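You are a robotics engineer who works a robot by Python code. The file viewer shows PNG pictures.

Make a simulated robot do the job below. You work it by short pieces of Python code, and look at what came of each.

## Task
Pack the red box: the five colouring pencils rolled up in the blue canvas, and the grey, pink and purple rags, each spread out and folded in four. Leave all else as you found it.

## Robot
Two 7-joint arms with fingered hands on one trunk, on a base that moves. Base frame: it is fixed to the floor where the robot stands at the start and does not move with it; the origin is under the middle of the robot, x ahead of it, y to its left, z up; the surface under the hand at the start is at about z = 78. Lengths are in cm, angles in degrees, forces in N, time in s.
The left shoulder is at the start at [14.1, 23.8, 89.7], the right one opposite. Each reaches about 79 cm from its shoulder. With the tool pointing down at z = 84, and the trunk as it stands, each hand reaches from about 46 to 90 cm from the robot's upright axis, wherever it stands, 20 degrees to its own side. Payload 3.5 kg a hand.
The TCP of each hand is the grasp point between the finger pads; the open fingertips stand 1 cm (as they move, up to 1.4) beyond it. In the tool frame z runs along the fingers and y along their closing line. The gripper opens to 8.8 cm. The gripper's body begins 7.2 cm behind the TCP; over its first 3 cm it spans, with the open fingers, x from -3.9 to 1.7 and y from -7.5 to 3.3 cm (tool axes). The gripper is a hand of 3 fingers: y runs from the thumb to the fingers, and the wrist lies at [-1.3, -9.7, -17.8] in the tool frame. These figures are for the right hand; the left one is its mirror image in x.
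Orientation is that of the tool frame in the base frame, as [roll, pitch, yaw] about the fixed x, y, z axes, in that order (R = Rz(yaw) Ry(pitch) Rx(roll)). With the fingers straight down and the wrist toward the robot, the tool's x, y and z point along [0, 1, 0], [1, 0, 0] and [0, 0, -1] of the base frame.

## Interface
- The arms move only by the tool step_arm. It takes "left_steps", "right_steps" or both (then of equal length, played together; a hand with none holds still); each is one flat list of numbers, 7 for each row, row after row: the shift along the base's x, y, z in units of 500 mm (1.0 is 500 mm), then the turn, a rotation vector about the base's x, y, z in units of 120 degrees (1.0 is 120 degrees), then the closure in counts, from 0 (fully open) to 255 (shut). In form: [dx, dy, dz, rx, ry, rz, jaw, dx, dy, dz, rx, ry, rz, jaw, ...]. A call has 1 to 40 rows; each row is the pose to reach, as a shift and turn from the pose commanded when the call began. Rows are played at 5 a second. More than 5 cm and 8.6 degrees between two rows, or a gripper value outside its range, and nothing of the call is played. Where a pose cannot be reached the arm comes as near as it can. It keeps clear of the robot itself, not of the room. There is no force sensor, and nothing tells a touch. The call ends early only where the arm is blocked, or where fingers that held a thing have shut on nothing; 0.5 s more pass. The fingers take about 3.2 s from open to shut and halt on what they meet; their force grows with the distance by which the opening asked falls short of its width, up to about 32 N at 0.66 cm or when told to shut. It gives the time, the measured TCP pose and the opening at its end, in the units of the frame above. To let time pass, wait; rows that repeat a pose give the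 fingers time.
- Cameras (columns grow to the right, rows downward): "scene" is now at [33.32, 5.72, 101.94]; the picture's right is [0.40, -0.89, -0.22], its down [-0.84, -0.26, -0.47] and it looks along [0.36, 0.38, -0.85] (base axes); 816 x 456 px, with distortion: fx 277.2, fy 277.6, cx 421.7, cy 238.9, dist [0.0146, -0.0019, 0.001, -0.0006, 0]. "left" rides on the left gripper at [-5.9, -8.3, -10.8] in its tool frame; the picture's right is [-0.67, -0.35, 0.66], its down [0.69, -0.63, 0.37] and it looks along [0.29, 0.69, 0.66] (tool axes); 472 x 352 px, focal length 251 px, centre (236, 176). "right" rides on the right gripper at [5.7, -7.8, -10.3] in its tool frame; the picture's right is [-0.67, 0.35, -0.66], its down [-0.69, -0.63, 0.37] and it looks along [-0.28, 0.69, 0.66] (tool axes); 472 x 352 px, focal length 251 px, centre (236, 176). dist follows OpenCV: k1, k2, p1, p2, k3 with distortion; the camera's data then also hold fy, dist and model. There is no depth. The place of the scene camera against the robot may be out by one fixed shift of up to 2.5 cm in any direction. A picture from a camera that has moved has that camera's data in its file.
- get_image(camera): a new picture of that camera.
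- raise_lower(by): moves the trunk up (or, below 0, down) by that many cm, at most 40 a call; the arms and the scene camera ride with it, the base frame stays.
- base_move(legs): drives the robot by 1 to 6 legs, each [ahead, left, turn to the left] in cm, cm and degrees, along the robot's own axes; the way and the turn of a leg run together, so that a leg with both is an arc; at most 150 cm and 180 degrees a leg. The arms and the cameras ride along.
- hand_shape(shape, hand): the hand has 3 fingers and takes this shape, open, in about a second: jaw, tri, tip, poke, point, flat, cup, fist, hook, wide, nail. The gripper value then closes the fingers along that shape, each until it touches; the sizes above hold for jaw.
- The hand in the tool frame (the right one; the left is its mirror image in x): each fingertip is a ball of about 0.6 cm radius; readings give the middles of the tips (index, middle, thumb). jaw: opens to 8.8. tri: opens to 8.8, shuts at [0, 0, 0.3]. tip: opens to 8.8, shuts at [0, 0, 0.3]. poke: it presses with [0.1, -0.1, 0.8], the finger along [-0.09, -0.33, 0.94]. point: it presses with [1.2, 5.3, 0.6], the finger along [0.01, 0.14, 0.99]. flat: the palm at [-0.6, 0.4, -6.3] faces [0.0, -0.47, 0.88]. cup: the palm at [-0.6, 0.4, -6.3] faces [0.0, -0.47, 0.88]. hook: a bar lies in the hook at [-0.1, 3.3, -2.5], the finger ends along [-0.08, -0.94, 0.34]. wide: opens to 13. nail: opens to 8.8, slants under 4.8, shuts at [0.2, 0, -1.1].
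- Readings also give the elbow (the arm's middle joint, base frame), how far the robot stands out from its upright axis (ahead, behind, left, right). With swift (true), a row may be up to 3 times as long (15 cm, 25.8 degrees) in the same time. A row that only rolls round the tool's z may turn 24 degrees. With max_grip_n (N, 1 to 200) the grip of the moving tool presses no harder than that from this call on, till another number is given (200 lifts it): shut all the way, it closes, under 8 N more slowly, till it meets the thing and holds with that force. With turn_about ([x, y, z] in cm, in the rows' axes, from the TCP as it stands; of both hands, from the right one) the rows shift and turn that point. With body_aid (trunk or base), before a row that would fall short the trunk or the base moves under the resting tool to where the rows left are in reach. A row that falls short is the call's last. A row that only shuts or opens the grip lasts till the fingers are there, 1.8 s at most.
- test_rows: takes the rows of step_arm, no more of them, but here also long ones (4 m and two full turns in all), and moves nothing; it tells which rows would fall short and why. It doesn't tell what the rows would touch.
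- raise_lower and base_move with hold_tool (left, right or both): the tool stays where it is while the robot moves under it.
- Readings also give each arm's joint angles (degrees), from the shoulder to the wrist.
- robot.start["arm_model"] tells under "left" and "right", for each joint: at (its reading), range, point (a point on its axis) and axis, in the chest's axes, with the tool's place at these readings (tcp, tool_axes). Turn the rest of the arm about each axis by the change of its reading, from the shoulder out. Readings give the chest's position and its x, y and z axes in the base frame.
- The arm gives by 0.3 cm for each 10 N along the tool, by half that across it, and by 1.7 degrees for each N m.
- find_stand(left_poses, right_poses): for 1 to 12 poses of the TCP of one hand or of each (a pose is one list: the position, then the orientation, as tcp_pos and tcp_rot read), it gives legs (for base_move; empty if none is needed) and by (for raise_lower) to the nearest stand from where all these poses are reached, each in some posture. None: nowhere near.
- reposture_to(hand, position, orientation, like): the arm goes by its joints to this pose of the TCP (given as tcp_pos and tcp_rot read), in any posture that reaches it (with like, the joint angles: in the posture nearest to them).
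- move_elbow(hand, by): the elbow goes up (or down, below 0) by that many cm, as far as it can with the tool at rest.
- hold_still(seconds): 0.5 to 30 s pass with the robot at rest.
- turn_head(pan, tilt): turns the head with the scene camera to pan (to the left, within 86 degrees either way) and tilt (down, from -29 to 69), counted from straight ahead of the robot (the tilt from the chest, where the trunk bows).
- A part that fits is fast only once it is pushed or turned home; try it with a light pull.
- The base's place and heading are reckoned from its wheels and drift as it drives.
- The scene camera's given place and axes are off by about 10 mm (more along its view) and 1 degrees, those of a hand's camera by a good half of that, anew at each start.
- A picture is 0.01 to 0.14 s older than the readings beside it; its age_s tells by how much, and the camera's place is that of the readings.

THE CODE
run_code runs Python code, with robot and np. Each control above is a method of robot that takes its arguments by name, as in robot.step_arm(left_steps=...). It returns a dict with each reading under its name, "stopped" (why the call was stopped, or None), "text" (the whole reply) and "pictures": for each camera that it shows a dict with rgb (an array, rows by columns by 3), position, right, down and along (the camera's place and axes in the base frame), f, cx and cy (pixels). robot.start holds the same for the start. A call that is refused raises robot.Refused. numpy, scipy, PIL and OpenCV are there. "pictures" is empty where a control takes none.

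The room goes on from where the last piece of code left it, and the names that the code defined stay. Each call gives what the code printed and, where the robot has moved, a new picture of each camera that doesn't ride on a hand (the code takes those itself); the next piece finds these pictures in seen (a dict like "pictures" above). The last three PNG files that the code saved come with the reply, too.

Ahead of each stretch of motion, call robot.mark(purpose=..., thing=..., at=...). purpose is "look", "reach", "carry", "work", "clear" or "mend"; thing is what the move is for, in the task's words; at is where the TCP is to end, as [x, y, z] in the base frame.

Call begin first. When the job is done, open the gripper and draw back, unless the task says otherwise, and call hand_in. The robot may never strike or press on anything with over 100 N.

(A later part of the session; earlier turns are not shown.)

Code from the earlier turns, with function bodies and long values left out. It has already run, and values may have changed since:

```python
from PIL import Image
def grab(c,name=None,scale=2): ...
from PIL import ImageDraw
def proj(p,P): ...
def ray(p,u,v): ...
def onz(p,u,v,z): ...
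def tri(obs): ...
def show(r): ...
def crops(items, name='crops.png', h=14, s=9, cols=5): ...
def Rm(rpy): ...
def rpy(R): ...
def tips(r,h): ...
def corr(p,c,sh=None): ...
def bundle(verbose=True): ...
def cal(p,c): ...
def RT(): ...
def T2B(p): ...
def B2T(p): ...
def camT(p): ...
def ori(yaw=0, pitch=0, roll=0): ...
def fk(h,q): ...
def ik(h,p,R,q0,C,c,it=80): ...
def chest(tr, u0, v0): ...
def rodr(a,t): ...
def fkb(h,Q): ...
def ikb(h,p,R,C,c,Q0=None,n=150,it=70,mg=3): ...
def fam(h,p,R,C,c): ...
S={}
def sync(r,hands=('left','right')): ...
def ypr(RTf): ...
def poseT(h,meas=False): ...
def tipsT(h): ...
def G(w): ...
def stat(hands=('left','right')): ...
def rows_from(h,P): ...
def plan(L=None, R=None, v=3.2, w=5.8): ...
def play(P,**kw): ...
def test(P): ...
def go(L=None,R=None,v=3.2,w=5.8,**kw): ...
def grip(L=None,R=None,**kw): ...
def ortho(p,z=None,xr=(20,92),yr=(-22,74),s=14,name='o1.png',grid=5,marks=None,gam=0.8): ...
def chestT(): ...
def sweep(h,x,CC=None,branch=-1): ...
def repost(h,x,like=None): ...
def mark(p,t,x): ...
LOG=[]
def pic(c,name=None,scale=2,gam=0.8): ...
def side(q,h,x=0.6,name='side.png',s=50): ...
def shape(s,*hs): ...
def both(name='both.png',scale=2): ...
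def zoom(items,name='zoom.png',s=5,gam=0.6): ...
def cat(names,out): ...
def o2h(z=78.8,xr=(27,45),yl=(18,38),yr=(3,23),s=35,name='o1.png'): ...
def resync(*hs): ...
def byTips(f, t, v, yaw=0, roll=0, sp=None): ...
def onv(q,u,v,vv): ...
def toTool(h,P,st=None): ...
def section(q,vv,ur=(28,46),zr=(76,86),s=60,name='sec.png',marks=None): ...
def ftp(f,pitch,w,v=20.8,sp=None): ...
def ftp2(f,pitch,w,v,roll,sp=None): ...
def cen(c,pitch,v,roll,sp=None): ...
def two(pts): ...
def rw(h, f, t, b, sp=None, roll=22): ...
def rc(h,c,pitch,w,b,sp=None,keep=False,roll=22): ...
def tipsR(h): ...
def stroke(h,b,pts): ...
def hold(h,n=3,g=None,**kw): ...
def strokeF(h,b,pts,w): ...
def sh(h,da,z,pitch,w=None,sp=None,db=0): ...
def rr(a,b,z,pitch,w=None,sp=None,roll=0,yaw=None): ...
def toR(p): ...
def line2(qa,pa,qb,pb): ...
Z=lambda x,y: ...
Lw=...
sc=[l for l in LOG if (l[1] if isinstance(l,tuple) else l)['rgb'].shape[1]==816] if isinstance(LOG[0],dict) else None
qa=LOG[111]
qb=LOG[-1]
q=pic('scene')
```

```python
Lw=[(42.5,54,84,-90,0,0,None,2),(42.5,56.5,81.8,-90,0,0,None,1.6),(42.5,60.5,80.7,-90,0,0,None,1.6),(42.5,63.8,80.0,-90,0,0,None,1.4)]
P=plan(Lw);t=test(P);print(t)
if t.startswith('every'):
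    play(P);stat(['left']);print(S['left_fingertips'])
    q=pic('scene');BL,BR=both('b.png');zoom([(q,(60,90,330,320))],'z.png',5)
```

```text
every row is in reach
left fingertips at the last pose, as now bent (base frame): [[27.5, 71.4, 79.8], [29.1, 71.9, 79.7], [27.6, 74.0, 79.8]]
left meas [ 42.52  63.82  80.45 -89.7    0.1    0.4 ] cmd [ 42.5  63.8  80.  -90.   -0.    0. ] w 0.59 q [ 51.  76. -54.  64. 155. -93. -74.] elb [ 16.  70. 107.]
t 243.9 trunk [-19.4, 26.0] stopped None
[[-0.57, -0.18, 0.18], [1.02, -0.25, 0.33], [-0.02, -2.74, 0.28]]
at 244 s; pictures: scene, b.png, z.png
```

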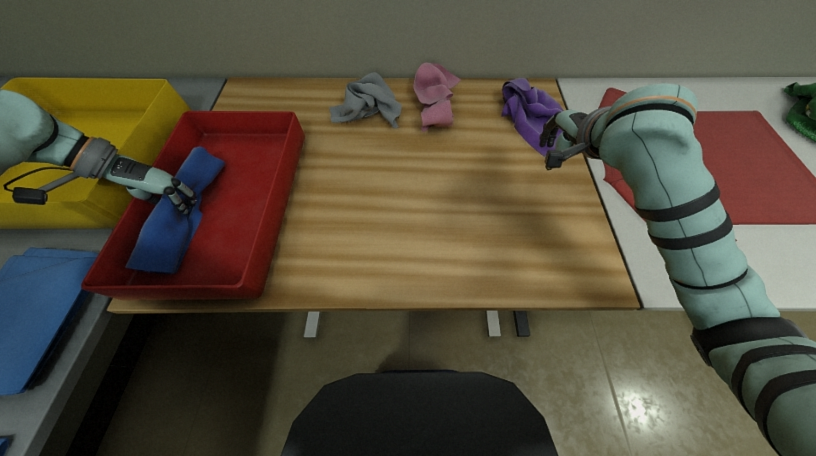

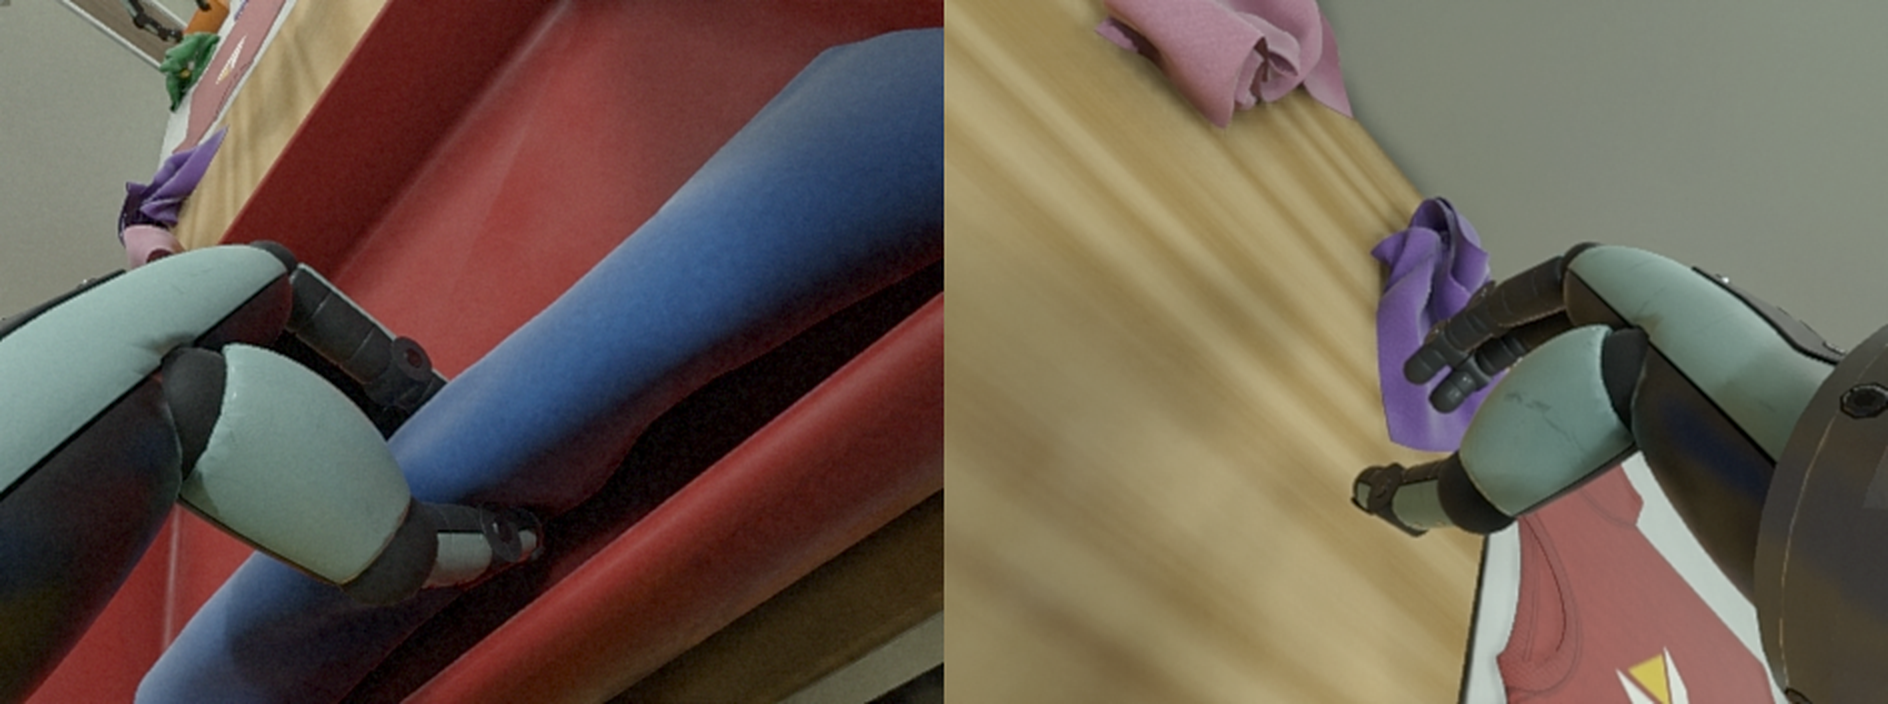

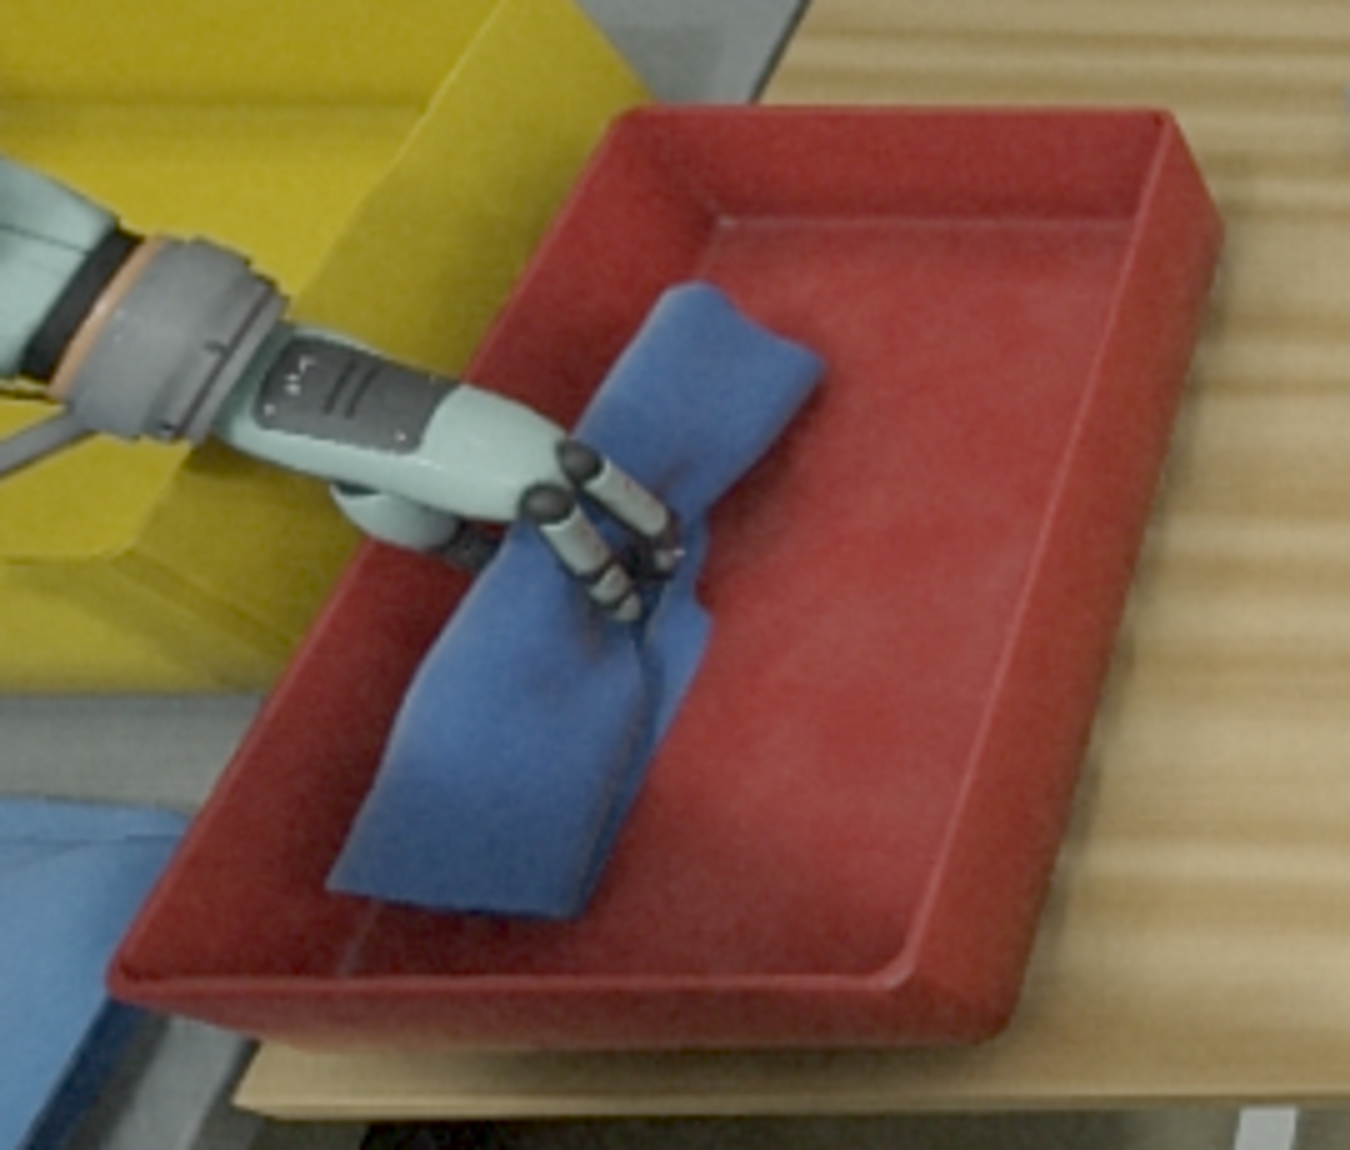

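```python
mark('clear','pencils rolled in the blue canvas',(43,60,90))
go([(42.5,63.7,80.3,-90,0,0,4.7)]);print(S['left_fingertips'])
q0=pic('scene')
go([(42.5,63.3,83,-90,0,0,5.4,1.4),(43,61,89,-88,0,0,5.4,2.5)]);stat(['left'])
q=pic('scene');BL,BR=both('b.png');zoom([(q0,(60,90,330,320)),(q,(60,90,330,320))],'z.png',3.6)
```

```text
[[-0.48, 2.89, 0.29], [1.0, 2.97, 0.31], [0.02, -2.97, 0.28]]
left meas [ 43.02  61.09  89.02 -87.9    0.3    0.1 ] cmd [ 43.  61.  89. -88.  -0.   0.] w 5.34 q [ 54.  82. -47.  76. 157. -96. -59.] elb [ 15.  71. 110.]
t 249.3 trunk [-19.4, 26.0] stopped None
at 249 s; pictures: scene, b.png, z.png
```

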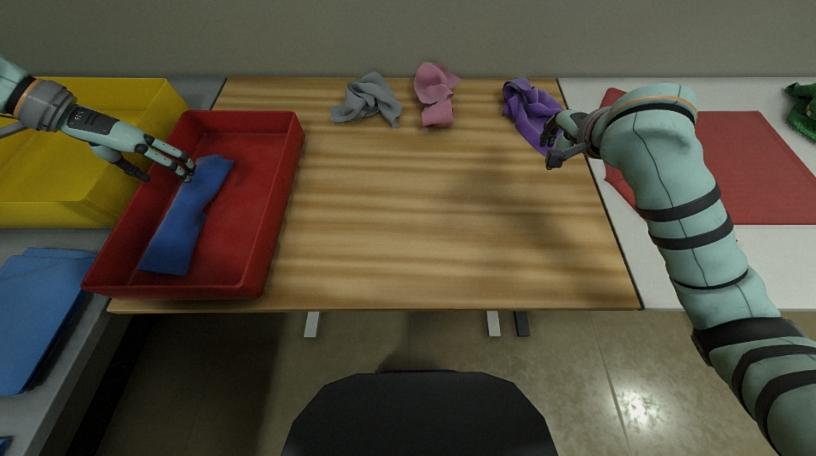

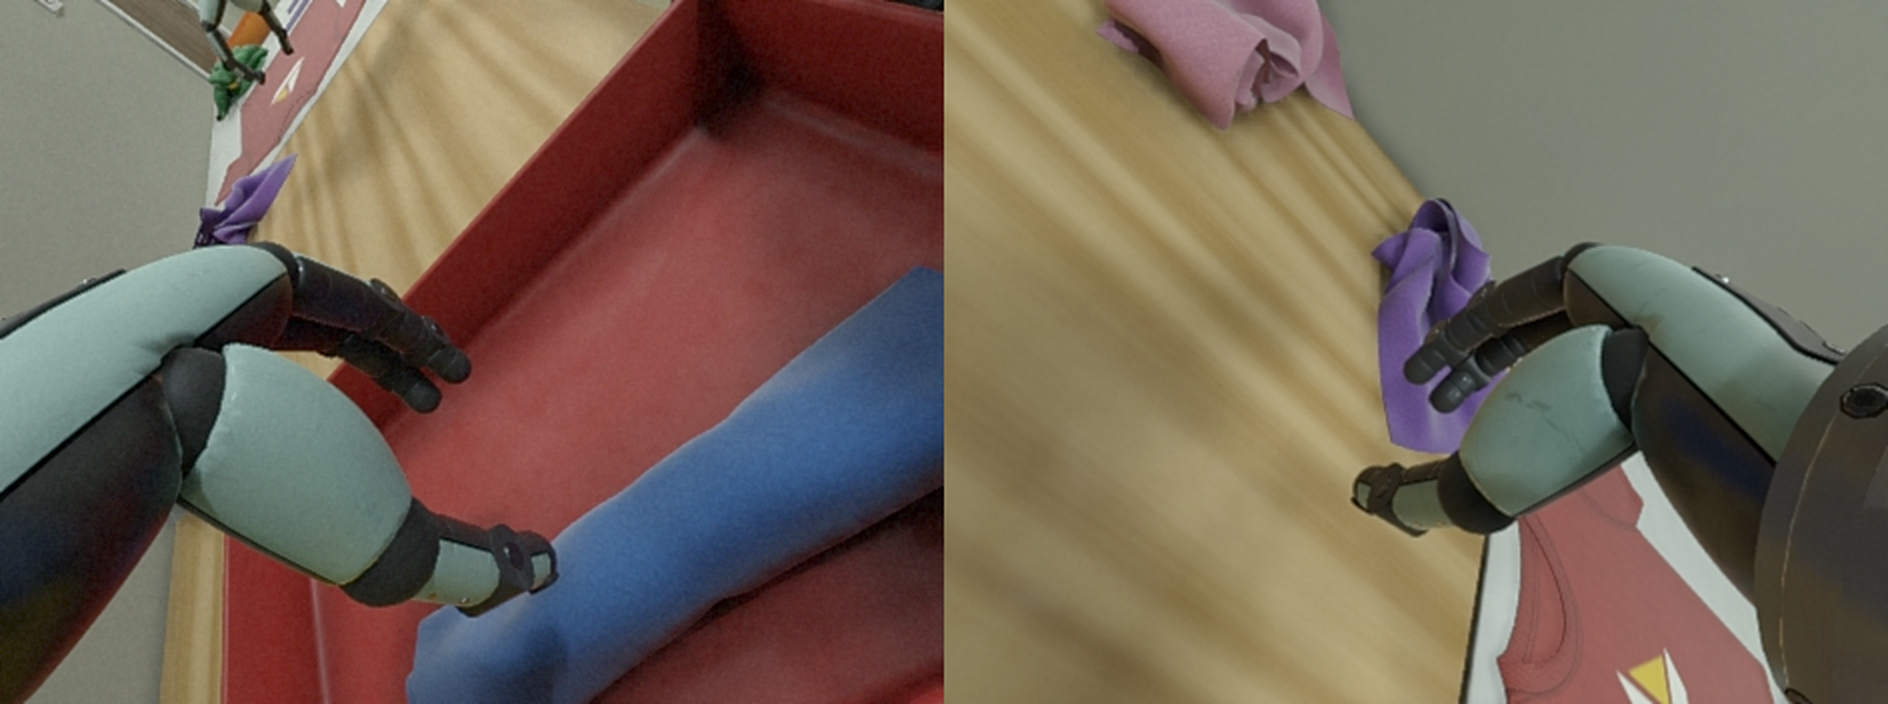

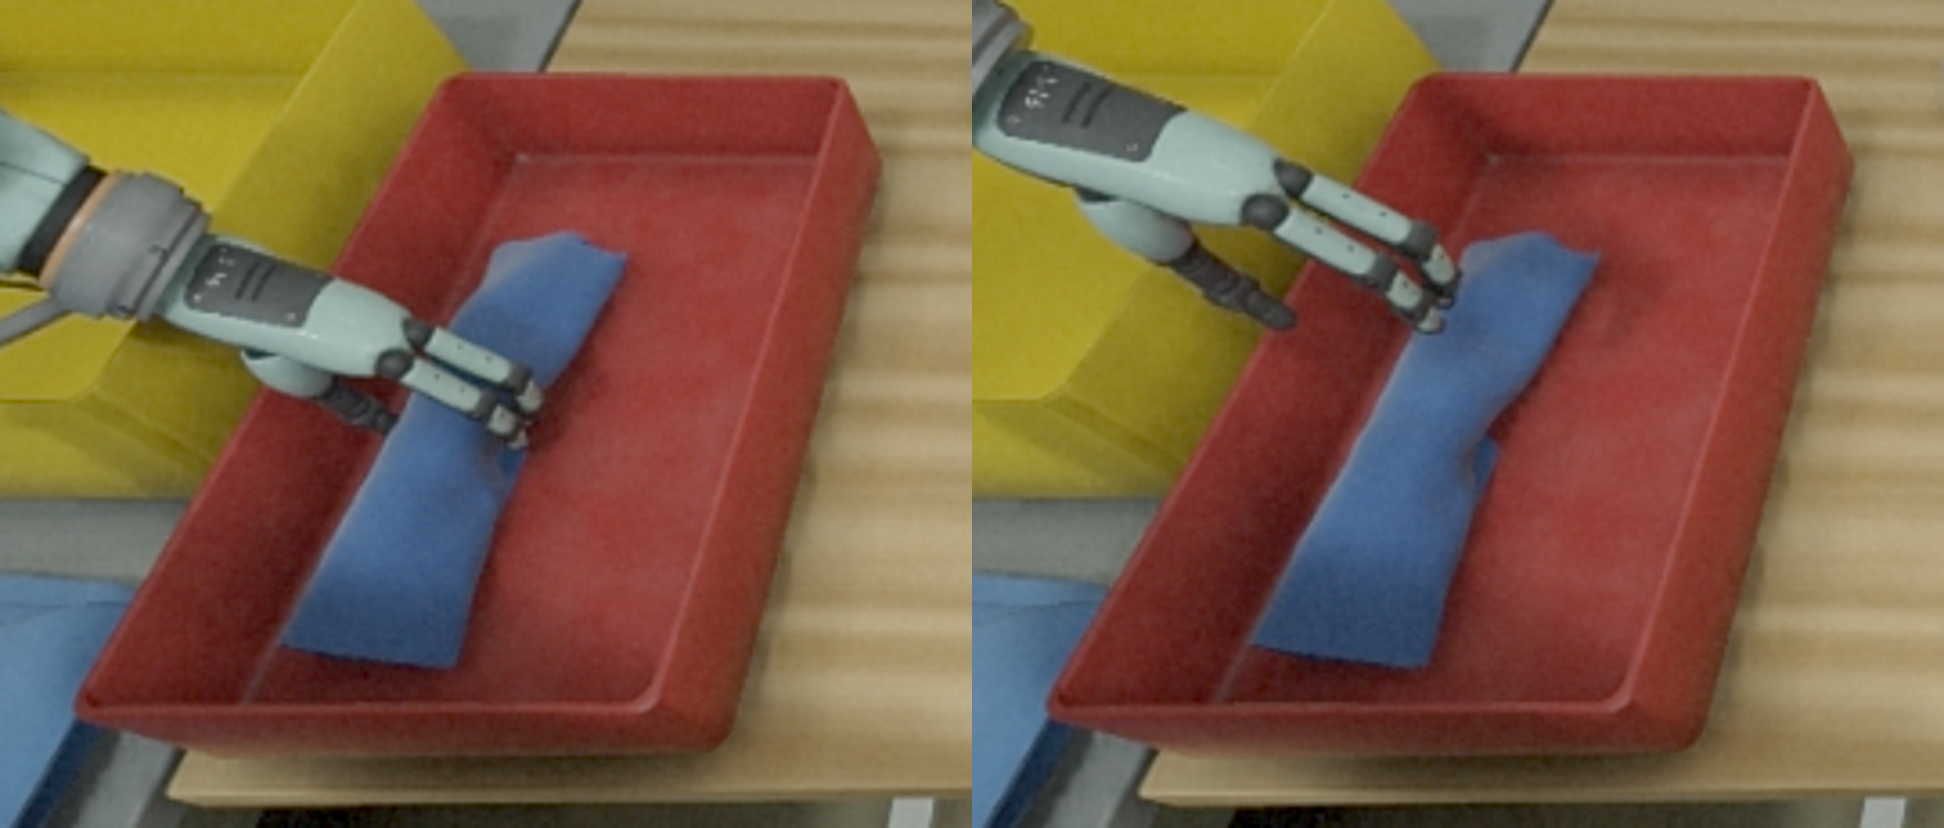

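```python
ortho(q,z=79.3,xr=(22,68),yr=(44,74),s=20,name='o1.png',grid=2)
ortho(BL,z=79.3,xr=(22,68),yr=(44,74),s=20,name='o2.png',grid=2);cat(['o1.png','o2.png'],'o3.png')
zoom([(q,(320,55,580,170))],'z.png',7)
ortho(q,z=78.5,xr=(54,88),yr=(-20,46),s=26,name='o1.png',grid=2)
```

```text
at 249 s; pictures: o3.png, z.png, o1.png
```

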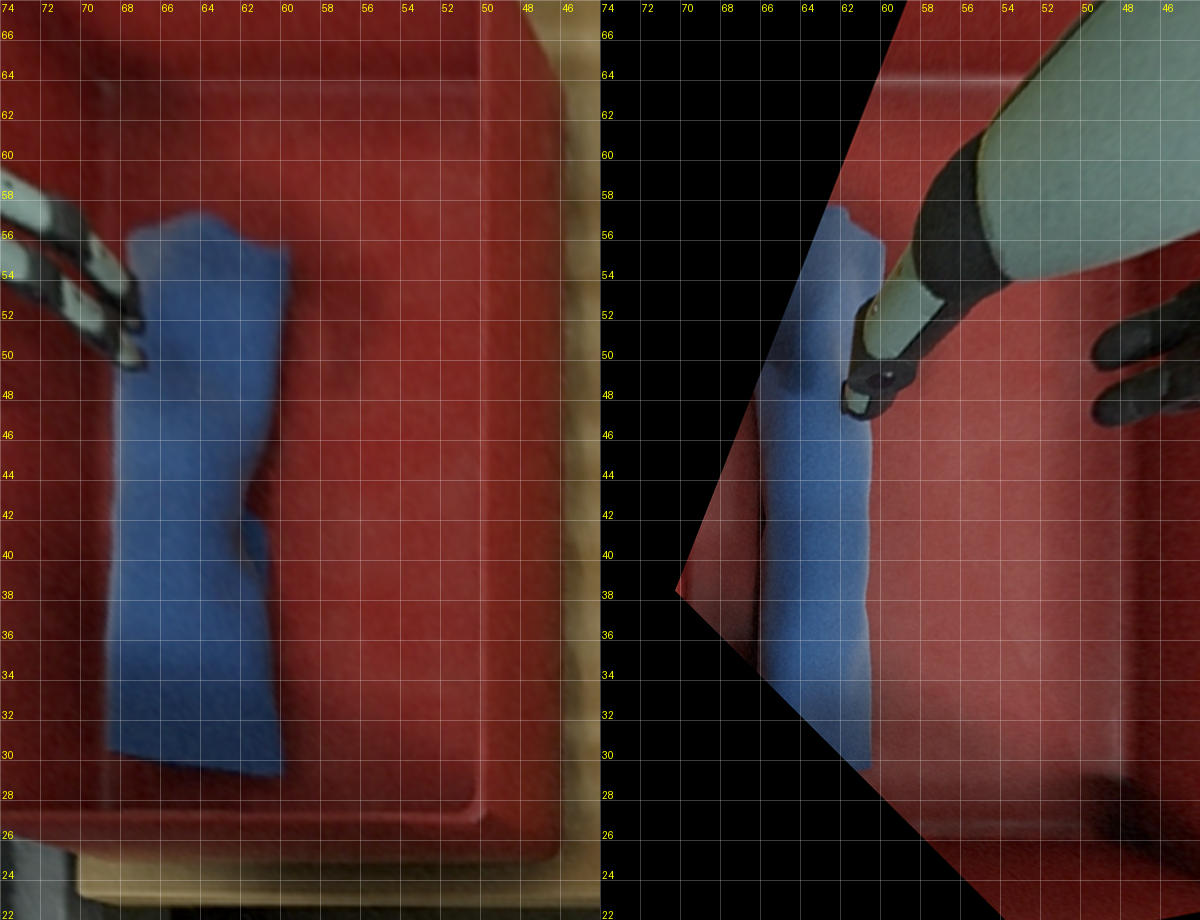

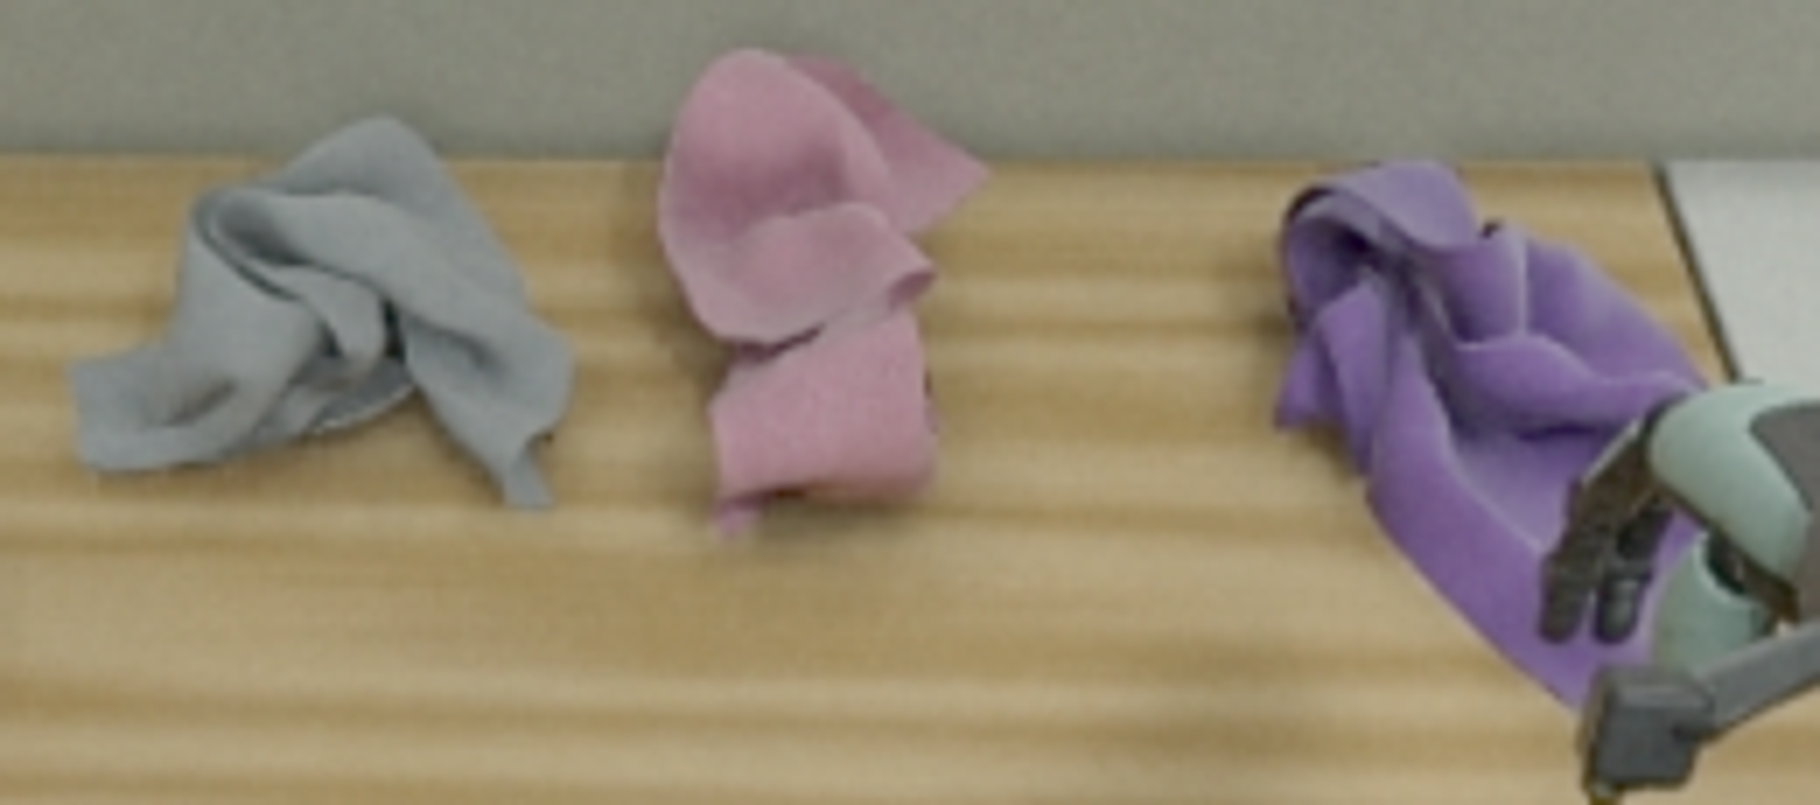

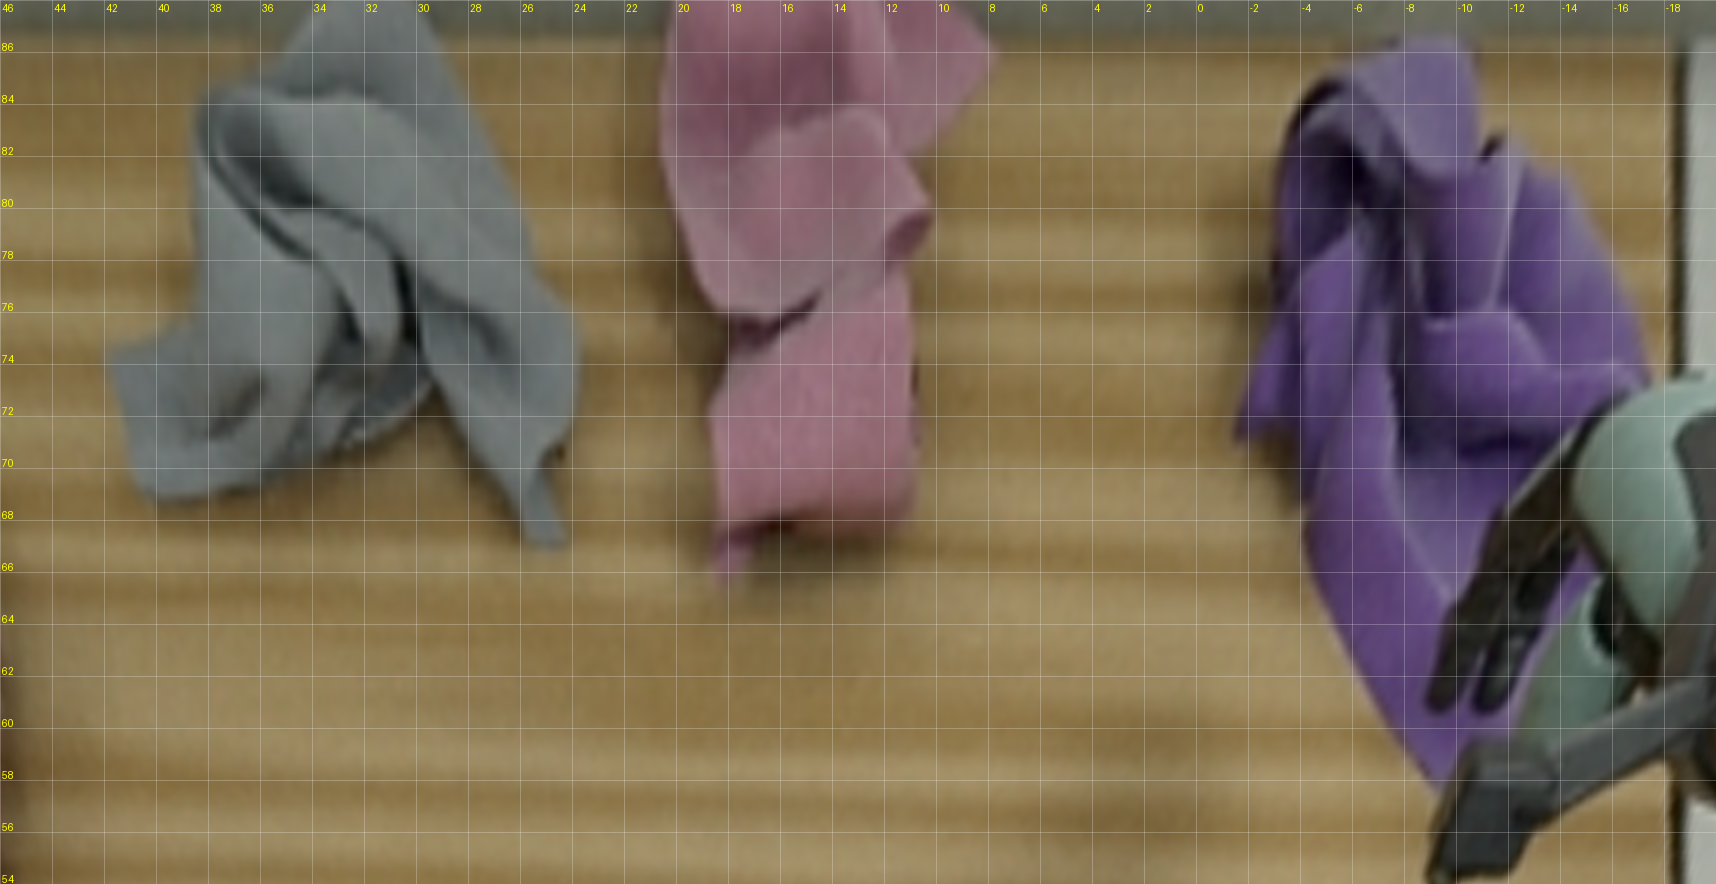

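```python
def views(X,n=6,rad=11,size=600,name='v.png',logs=None,gam=0.7,skip=3):
    X=np.array(X,float);c=[]
    for i,l in enumerate(LOG):
        if logs is not None and i not in logs: continue
        d=X-l['position']
        if d@l['along']<=0: continue
        uv=proj(l,X[None])[0];H,W=l['rgb'].shape[:2]
        if 25<uv[0]<W-25 and 25<uv[1]<H-25: c.append((np.linalg.norm(d),i,uv))
    c.sort(key=lambda a:a[0]);out=[];ims=[]
    for d,i,uv in c:
        if any(np.linalg.norm(LOG[i]['position']-LOG[j]['position'])<skip for j in out): continue
        l=LOG[i];r_=rad*l['f']/d*1.15;out.append(i)
        im=Image.fromarray((255*(l['rgb']/255.)**gam).astype(np.uint8)).transform((size,size),Image.EXTENT,(uv[0]-r_,uv[1]-r_,uv[0]+r_,uv[1]+r_),Image.BICUBIC)
        ImageDraw.Draw(im).text((4,4),f"{i} {l['cam']} d={d:.0f}",fill=(255,255,0));ims.append(im)
        print(i,l['cam'],round(d),np.round(l['position']),'x0,y0,scale',np.round([uv[0]-r_,uv[1]-r_,size/2/r_],2))
        if len(out)==n:break
    k=min(3,len(ims));I=Image.new('RGB',(size*k,size*((len(ims)+2)//3)))
    for j,im in enumerate(ims):I.paste(im,(size*(j%3),size*(j//3)))
    I.save(name)
views((74,32,80),n=6,skip=8)
```

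```text
13 left 28 [55. 15. 92.] x0,y0,scale [43.85 45.34  2.64]
11 left 33 [48. 50. 92.] x0,y0,scale [-15.76 220.77   3.14]
100 left 33 [43. 24. 90.] x0,y0,scale [23.08 61.88  3.16]
106 left 40 [38. 25. 96.] x0,y0,scale [106.43  94.81   3.82]
8 right 46 [49. -5. 92.] x0,y0,scale [288.57  69.66   4.38]
93 left 48 [28. 23. 91.] x0,y0,scale [10.45 70.09  4.59]
at 249 s; pictures: v.png
```

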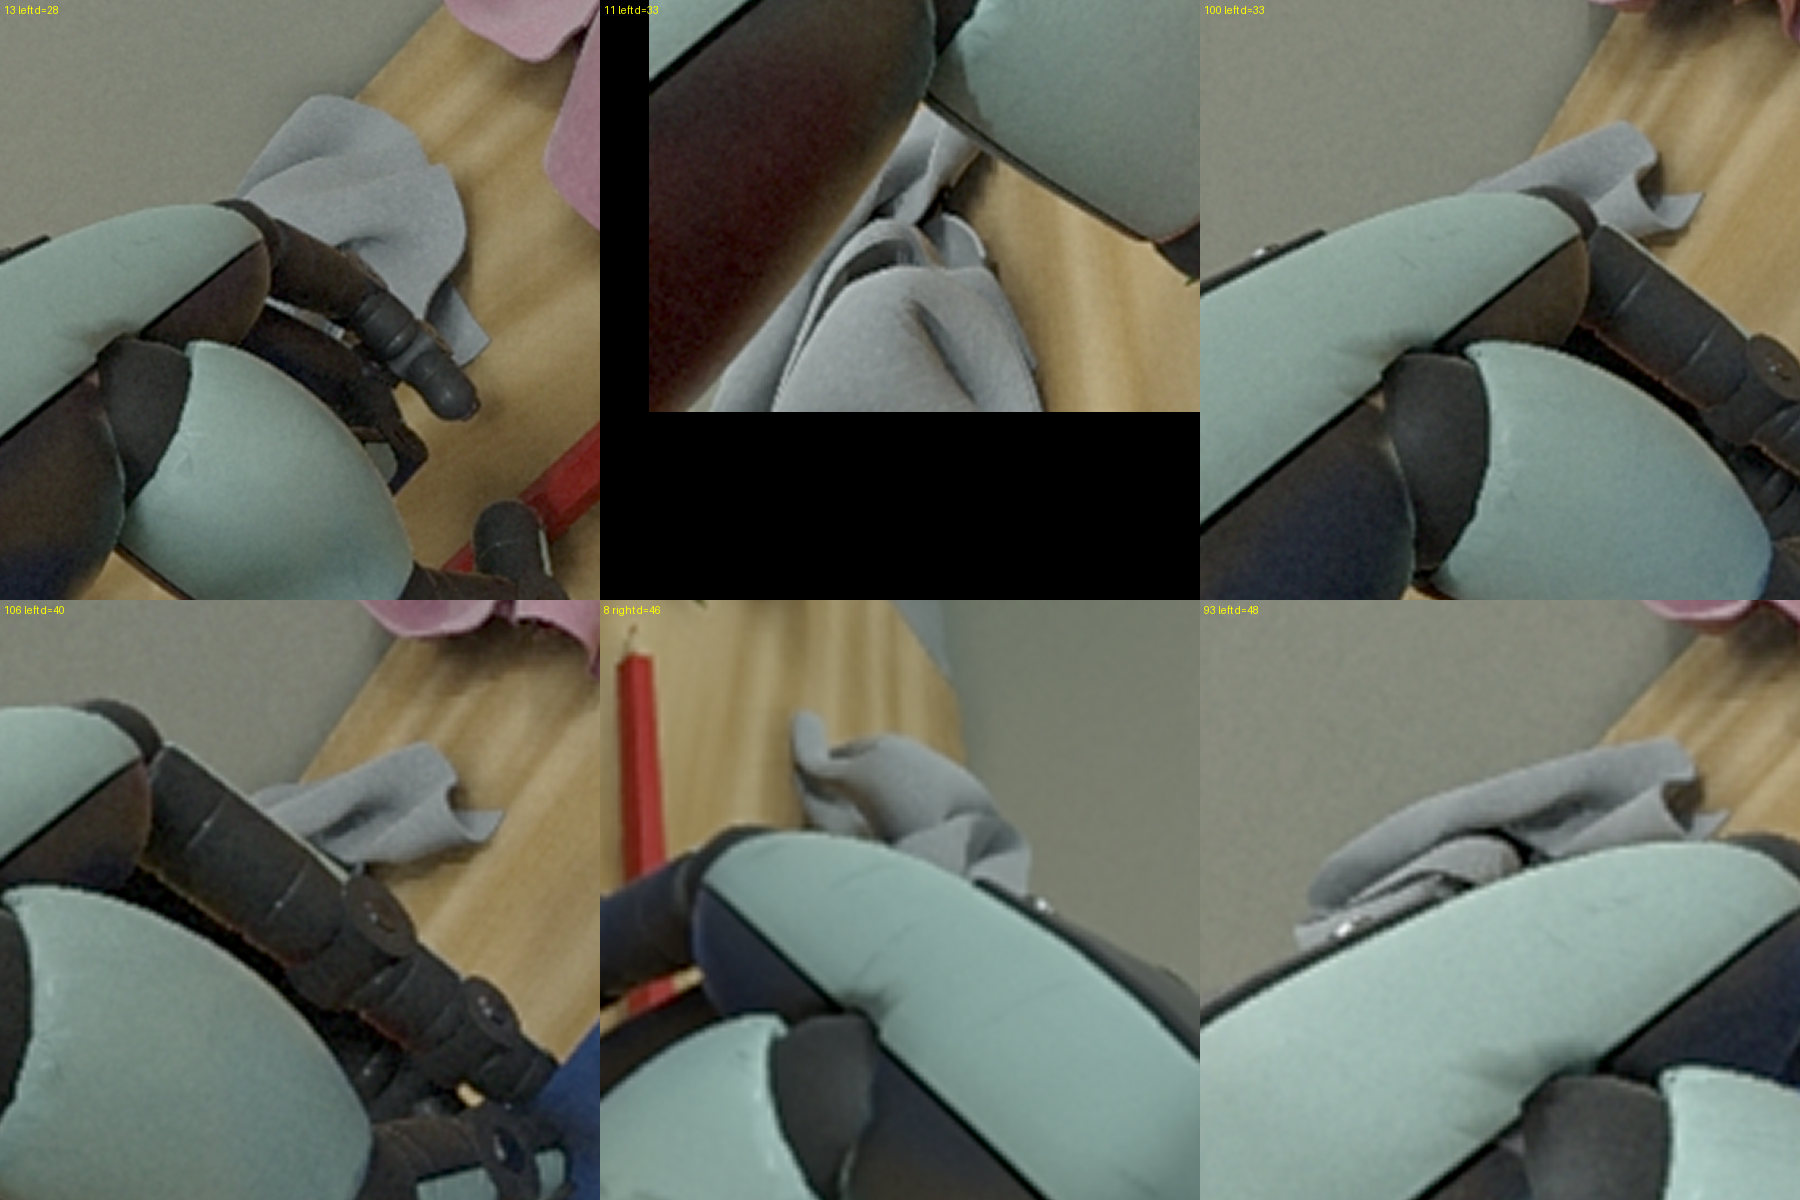

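```python
views((68.5,25,79),n=9,rad=4.5,skip=5,size=600)
```

```text
13 left 21 [55. 15. 92.] x0,y0,scale [155.04 105.22   4.83]
100 left 28 [43. 24. 90.] x0,y0,scale [123.1   76.29   6.37]
11 left 34 [48. 50. 92.] x0,y0,scale [ 74.95 193.54   7.91]
106 left 35 [38. 25. 96.] x0,y0,scale [192.07 112.85   8.16]
8 right 38 [49. -5. 92.] x0,y0,scale [297.21 110.51   8.81]
95 left 39 [33. 22. 94.] x0,y0,scale [ 9.67 28.09  9.02]
9 right 41 [30. 28. 92.] x0,y0,scale [255.23  17.02   9.43]
15 left 42 [30. 14. 91.] x0,y0,scale [120.7   59.18   9.66]
61 left 44 [35. 49. 93.] x0,y0,scale [ 93.18 235.98  10.15]
at 249 s; pictures: v.png
```

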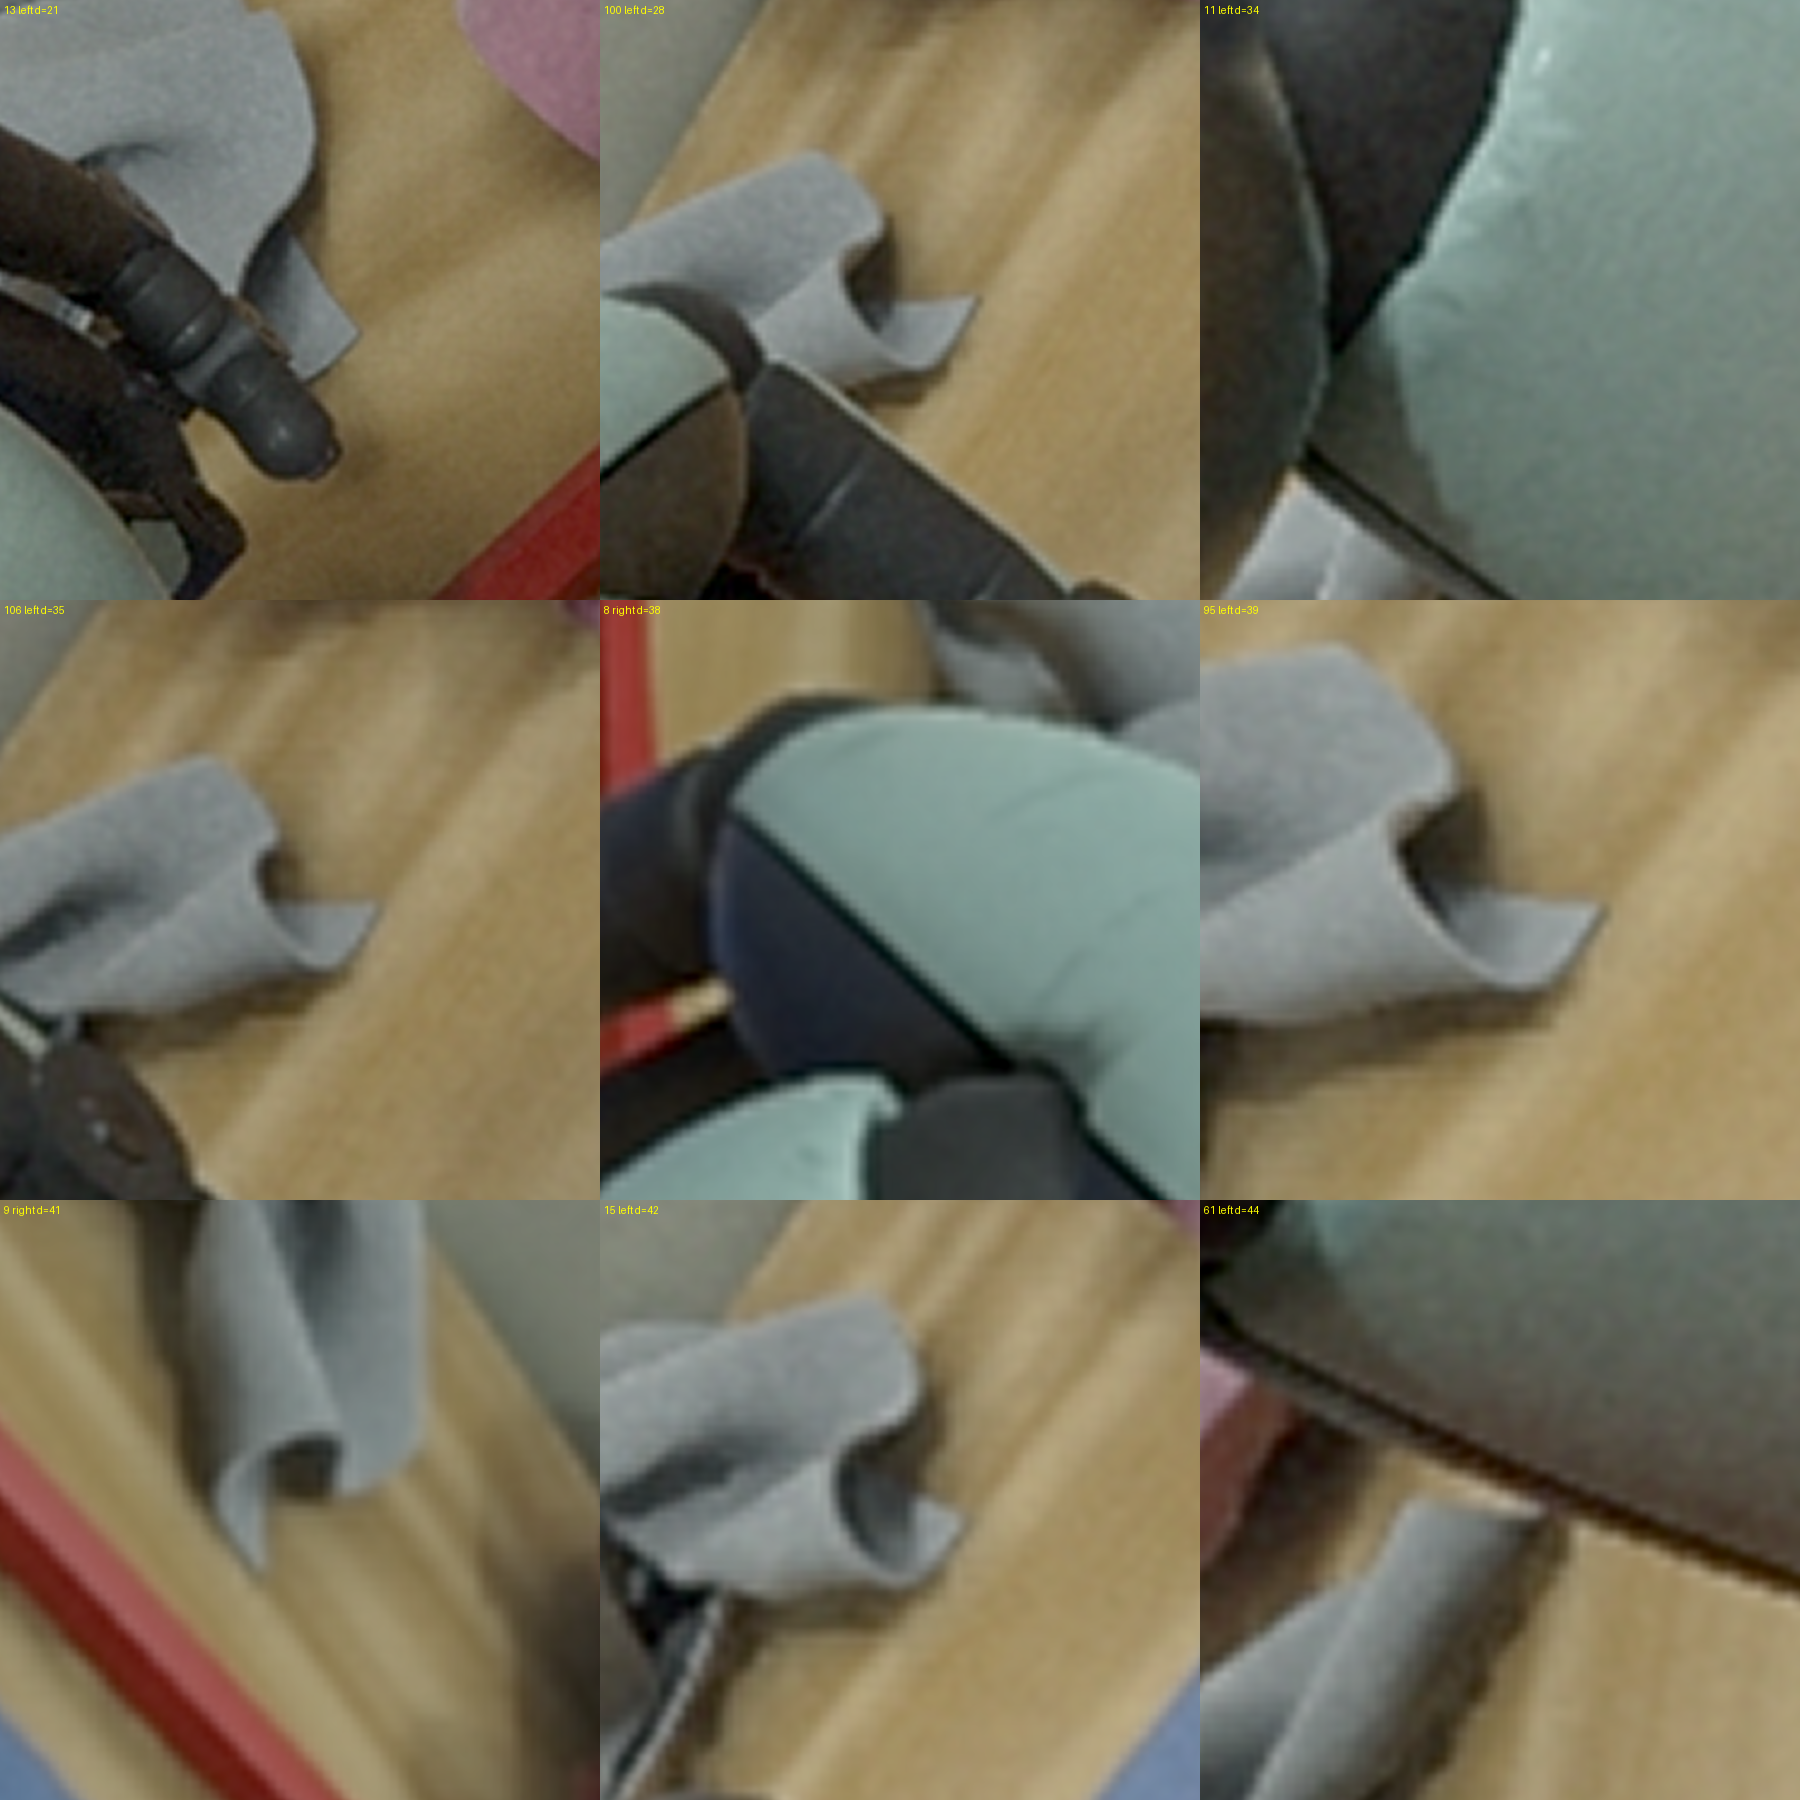

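```python
V={13:(155.04,105.22,4.83,0,0),100:(123.1,76.29,6.37,600,0),106:(192.07,112.85,8.16,0,600),95:(9.67,28.09,9.02,1200,600),9:(255.23,17.02,9.43,0,1200),15:(120.7,59.18,9.66,600,1200)}
def ob(i,x,y): a=V[i];return (LOG[i],a[0]+(x-a[3])/a[2],a[1]+(y-a[4])/a[2])
print('tip',tri([ob(13,360,333),ob(100,978,297),ob(106,380,903),ob(95,1607,905),ob(15,965,1520),ob(9,263,1575)]))
print('curl top',tri([ob(100,840,262),ob(106,256,858),ob(95,1395,830),ob(15,838,1455),ob(9,325,1437),ob(13,262,240)]))
print('curl left',tri([ob(100,915,370),ob(106,320,968),ob(95,1525,988),ob(15,900,1585),ob(9,215,1505)]))
for x in [(68.3,25.3,79.2,-60,0,40),(68.3,25.3,79.2,-60,0,30),(68.3,25.3,79.2,-45,10,30)]: sweep('left',x)
```

```text
tip (array([67.65, 24.36, 78.29]), [0.04814979173388361, 0.10829423038796976, 0.14429215237014992, 0.17254993631970328, 0.09392243361665105, 0.23273857202222514])
curl top (array([69.56, 25.11, 79.7 ]), [0.09121955920244115, 0.2792867696710393, 0.14571438935450837, 0.17195213147798372, 0.3525248127654875, 0.058374818129004497])
curl left (array([67.49, 25.78, 78.52]), [0.06107455272804718, 0.04534192314619555, 0.15716041728769203, 0.08499520776034997, 0.21625653880879508])
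left (68.3, 25.3, 79.2, -60, 0, 40)
   [27. 36. 95.] [ 66.  -3.   4.  41.  18. -47. -47.]
   [ 30.  43. 100.] [ 76.  17. -60.  41.  49. -36. -12.]
   [ 32.  42. 105.] [ 86.  20. -92.  41.  60. -25.   4.]
   [ 32.  39. 109.] [  98.   15. -130.   41.   65.  -10.   30.]
left (68.3, 25.3, 79.2, -60, 0, 30)
   [29. 36. 99.] [ 74.  -1.  11.  28.  26. -51. -50.]
   [ 31.  41. 103.] [ 83.  16. -74.  29.  87. -33. -30.]
   [ 32.  38. 107.] [  97.   12. -133.   29.  161.  -17.  -54.]
left (68.3, 25.3, 79.2, -45, 10, 30)
   [26. 36. 95.] [ 65.  -3.   6.  42.  11. -44. -26.]
   [30. 43. 99.] [ 73.  17. -55.  43.  38. -37.  13.]
   [ 32.  43. 104.] [ 86.  21. -91.  43.  48. -27.  35.]
   [ 32.  40. 108.] [  97.   17. -125.   43.   49.  -16.   63.]
at 249 s; pictures: none, as the robot has not moved
```

```python
Lw=[(47,50,92,-76,0,10,4),(59,32,88,-55,3,25,3.6),(66.8,25.0,82.5,-50,4,32,3.6,2.5)]
P=plan(Lw+[(68.3,25.5,79.1,-50,4,32,3.6,1.5)]);t=test(P);print(len(P['left']),t)
if t.startswith('every'):
    mark('reach','grey rag',(68.3,25.5,79.1))
    go(Lw);stat(['left']);print(np.round(tipsT('left'),2))
    q=pic('scene');BL,BR=both('b.png');zoom([(q,(310,55,480,170))],'z.png',7)
```

```text
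18 every row is in reach
left fingertips at the last pose, as now bent (base frame): [[63.8, 37.1, 78.8], [64.5, 38.1, 79.6], [58.8, 41.5, 78.6]]
left meas [ 66.79  25.06  82.47 -50.04   4.07  31.99] cmd [ 66.8  25.   82.5 -50.    4.   32. ] w 3.82 q [ 77.  24. -63.  55.  49. -47.  13.] elb [ 31.  46. 102.]
t 253.6 trunk [-19.4, 26.0] stopped None
[[68.27 22.91 82.12]
 [69.05 23.88 82.89]
 [65.3  27.06 82.07]]
at 254 s; pictures: scene, b.png, z.png
```

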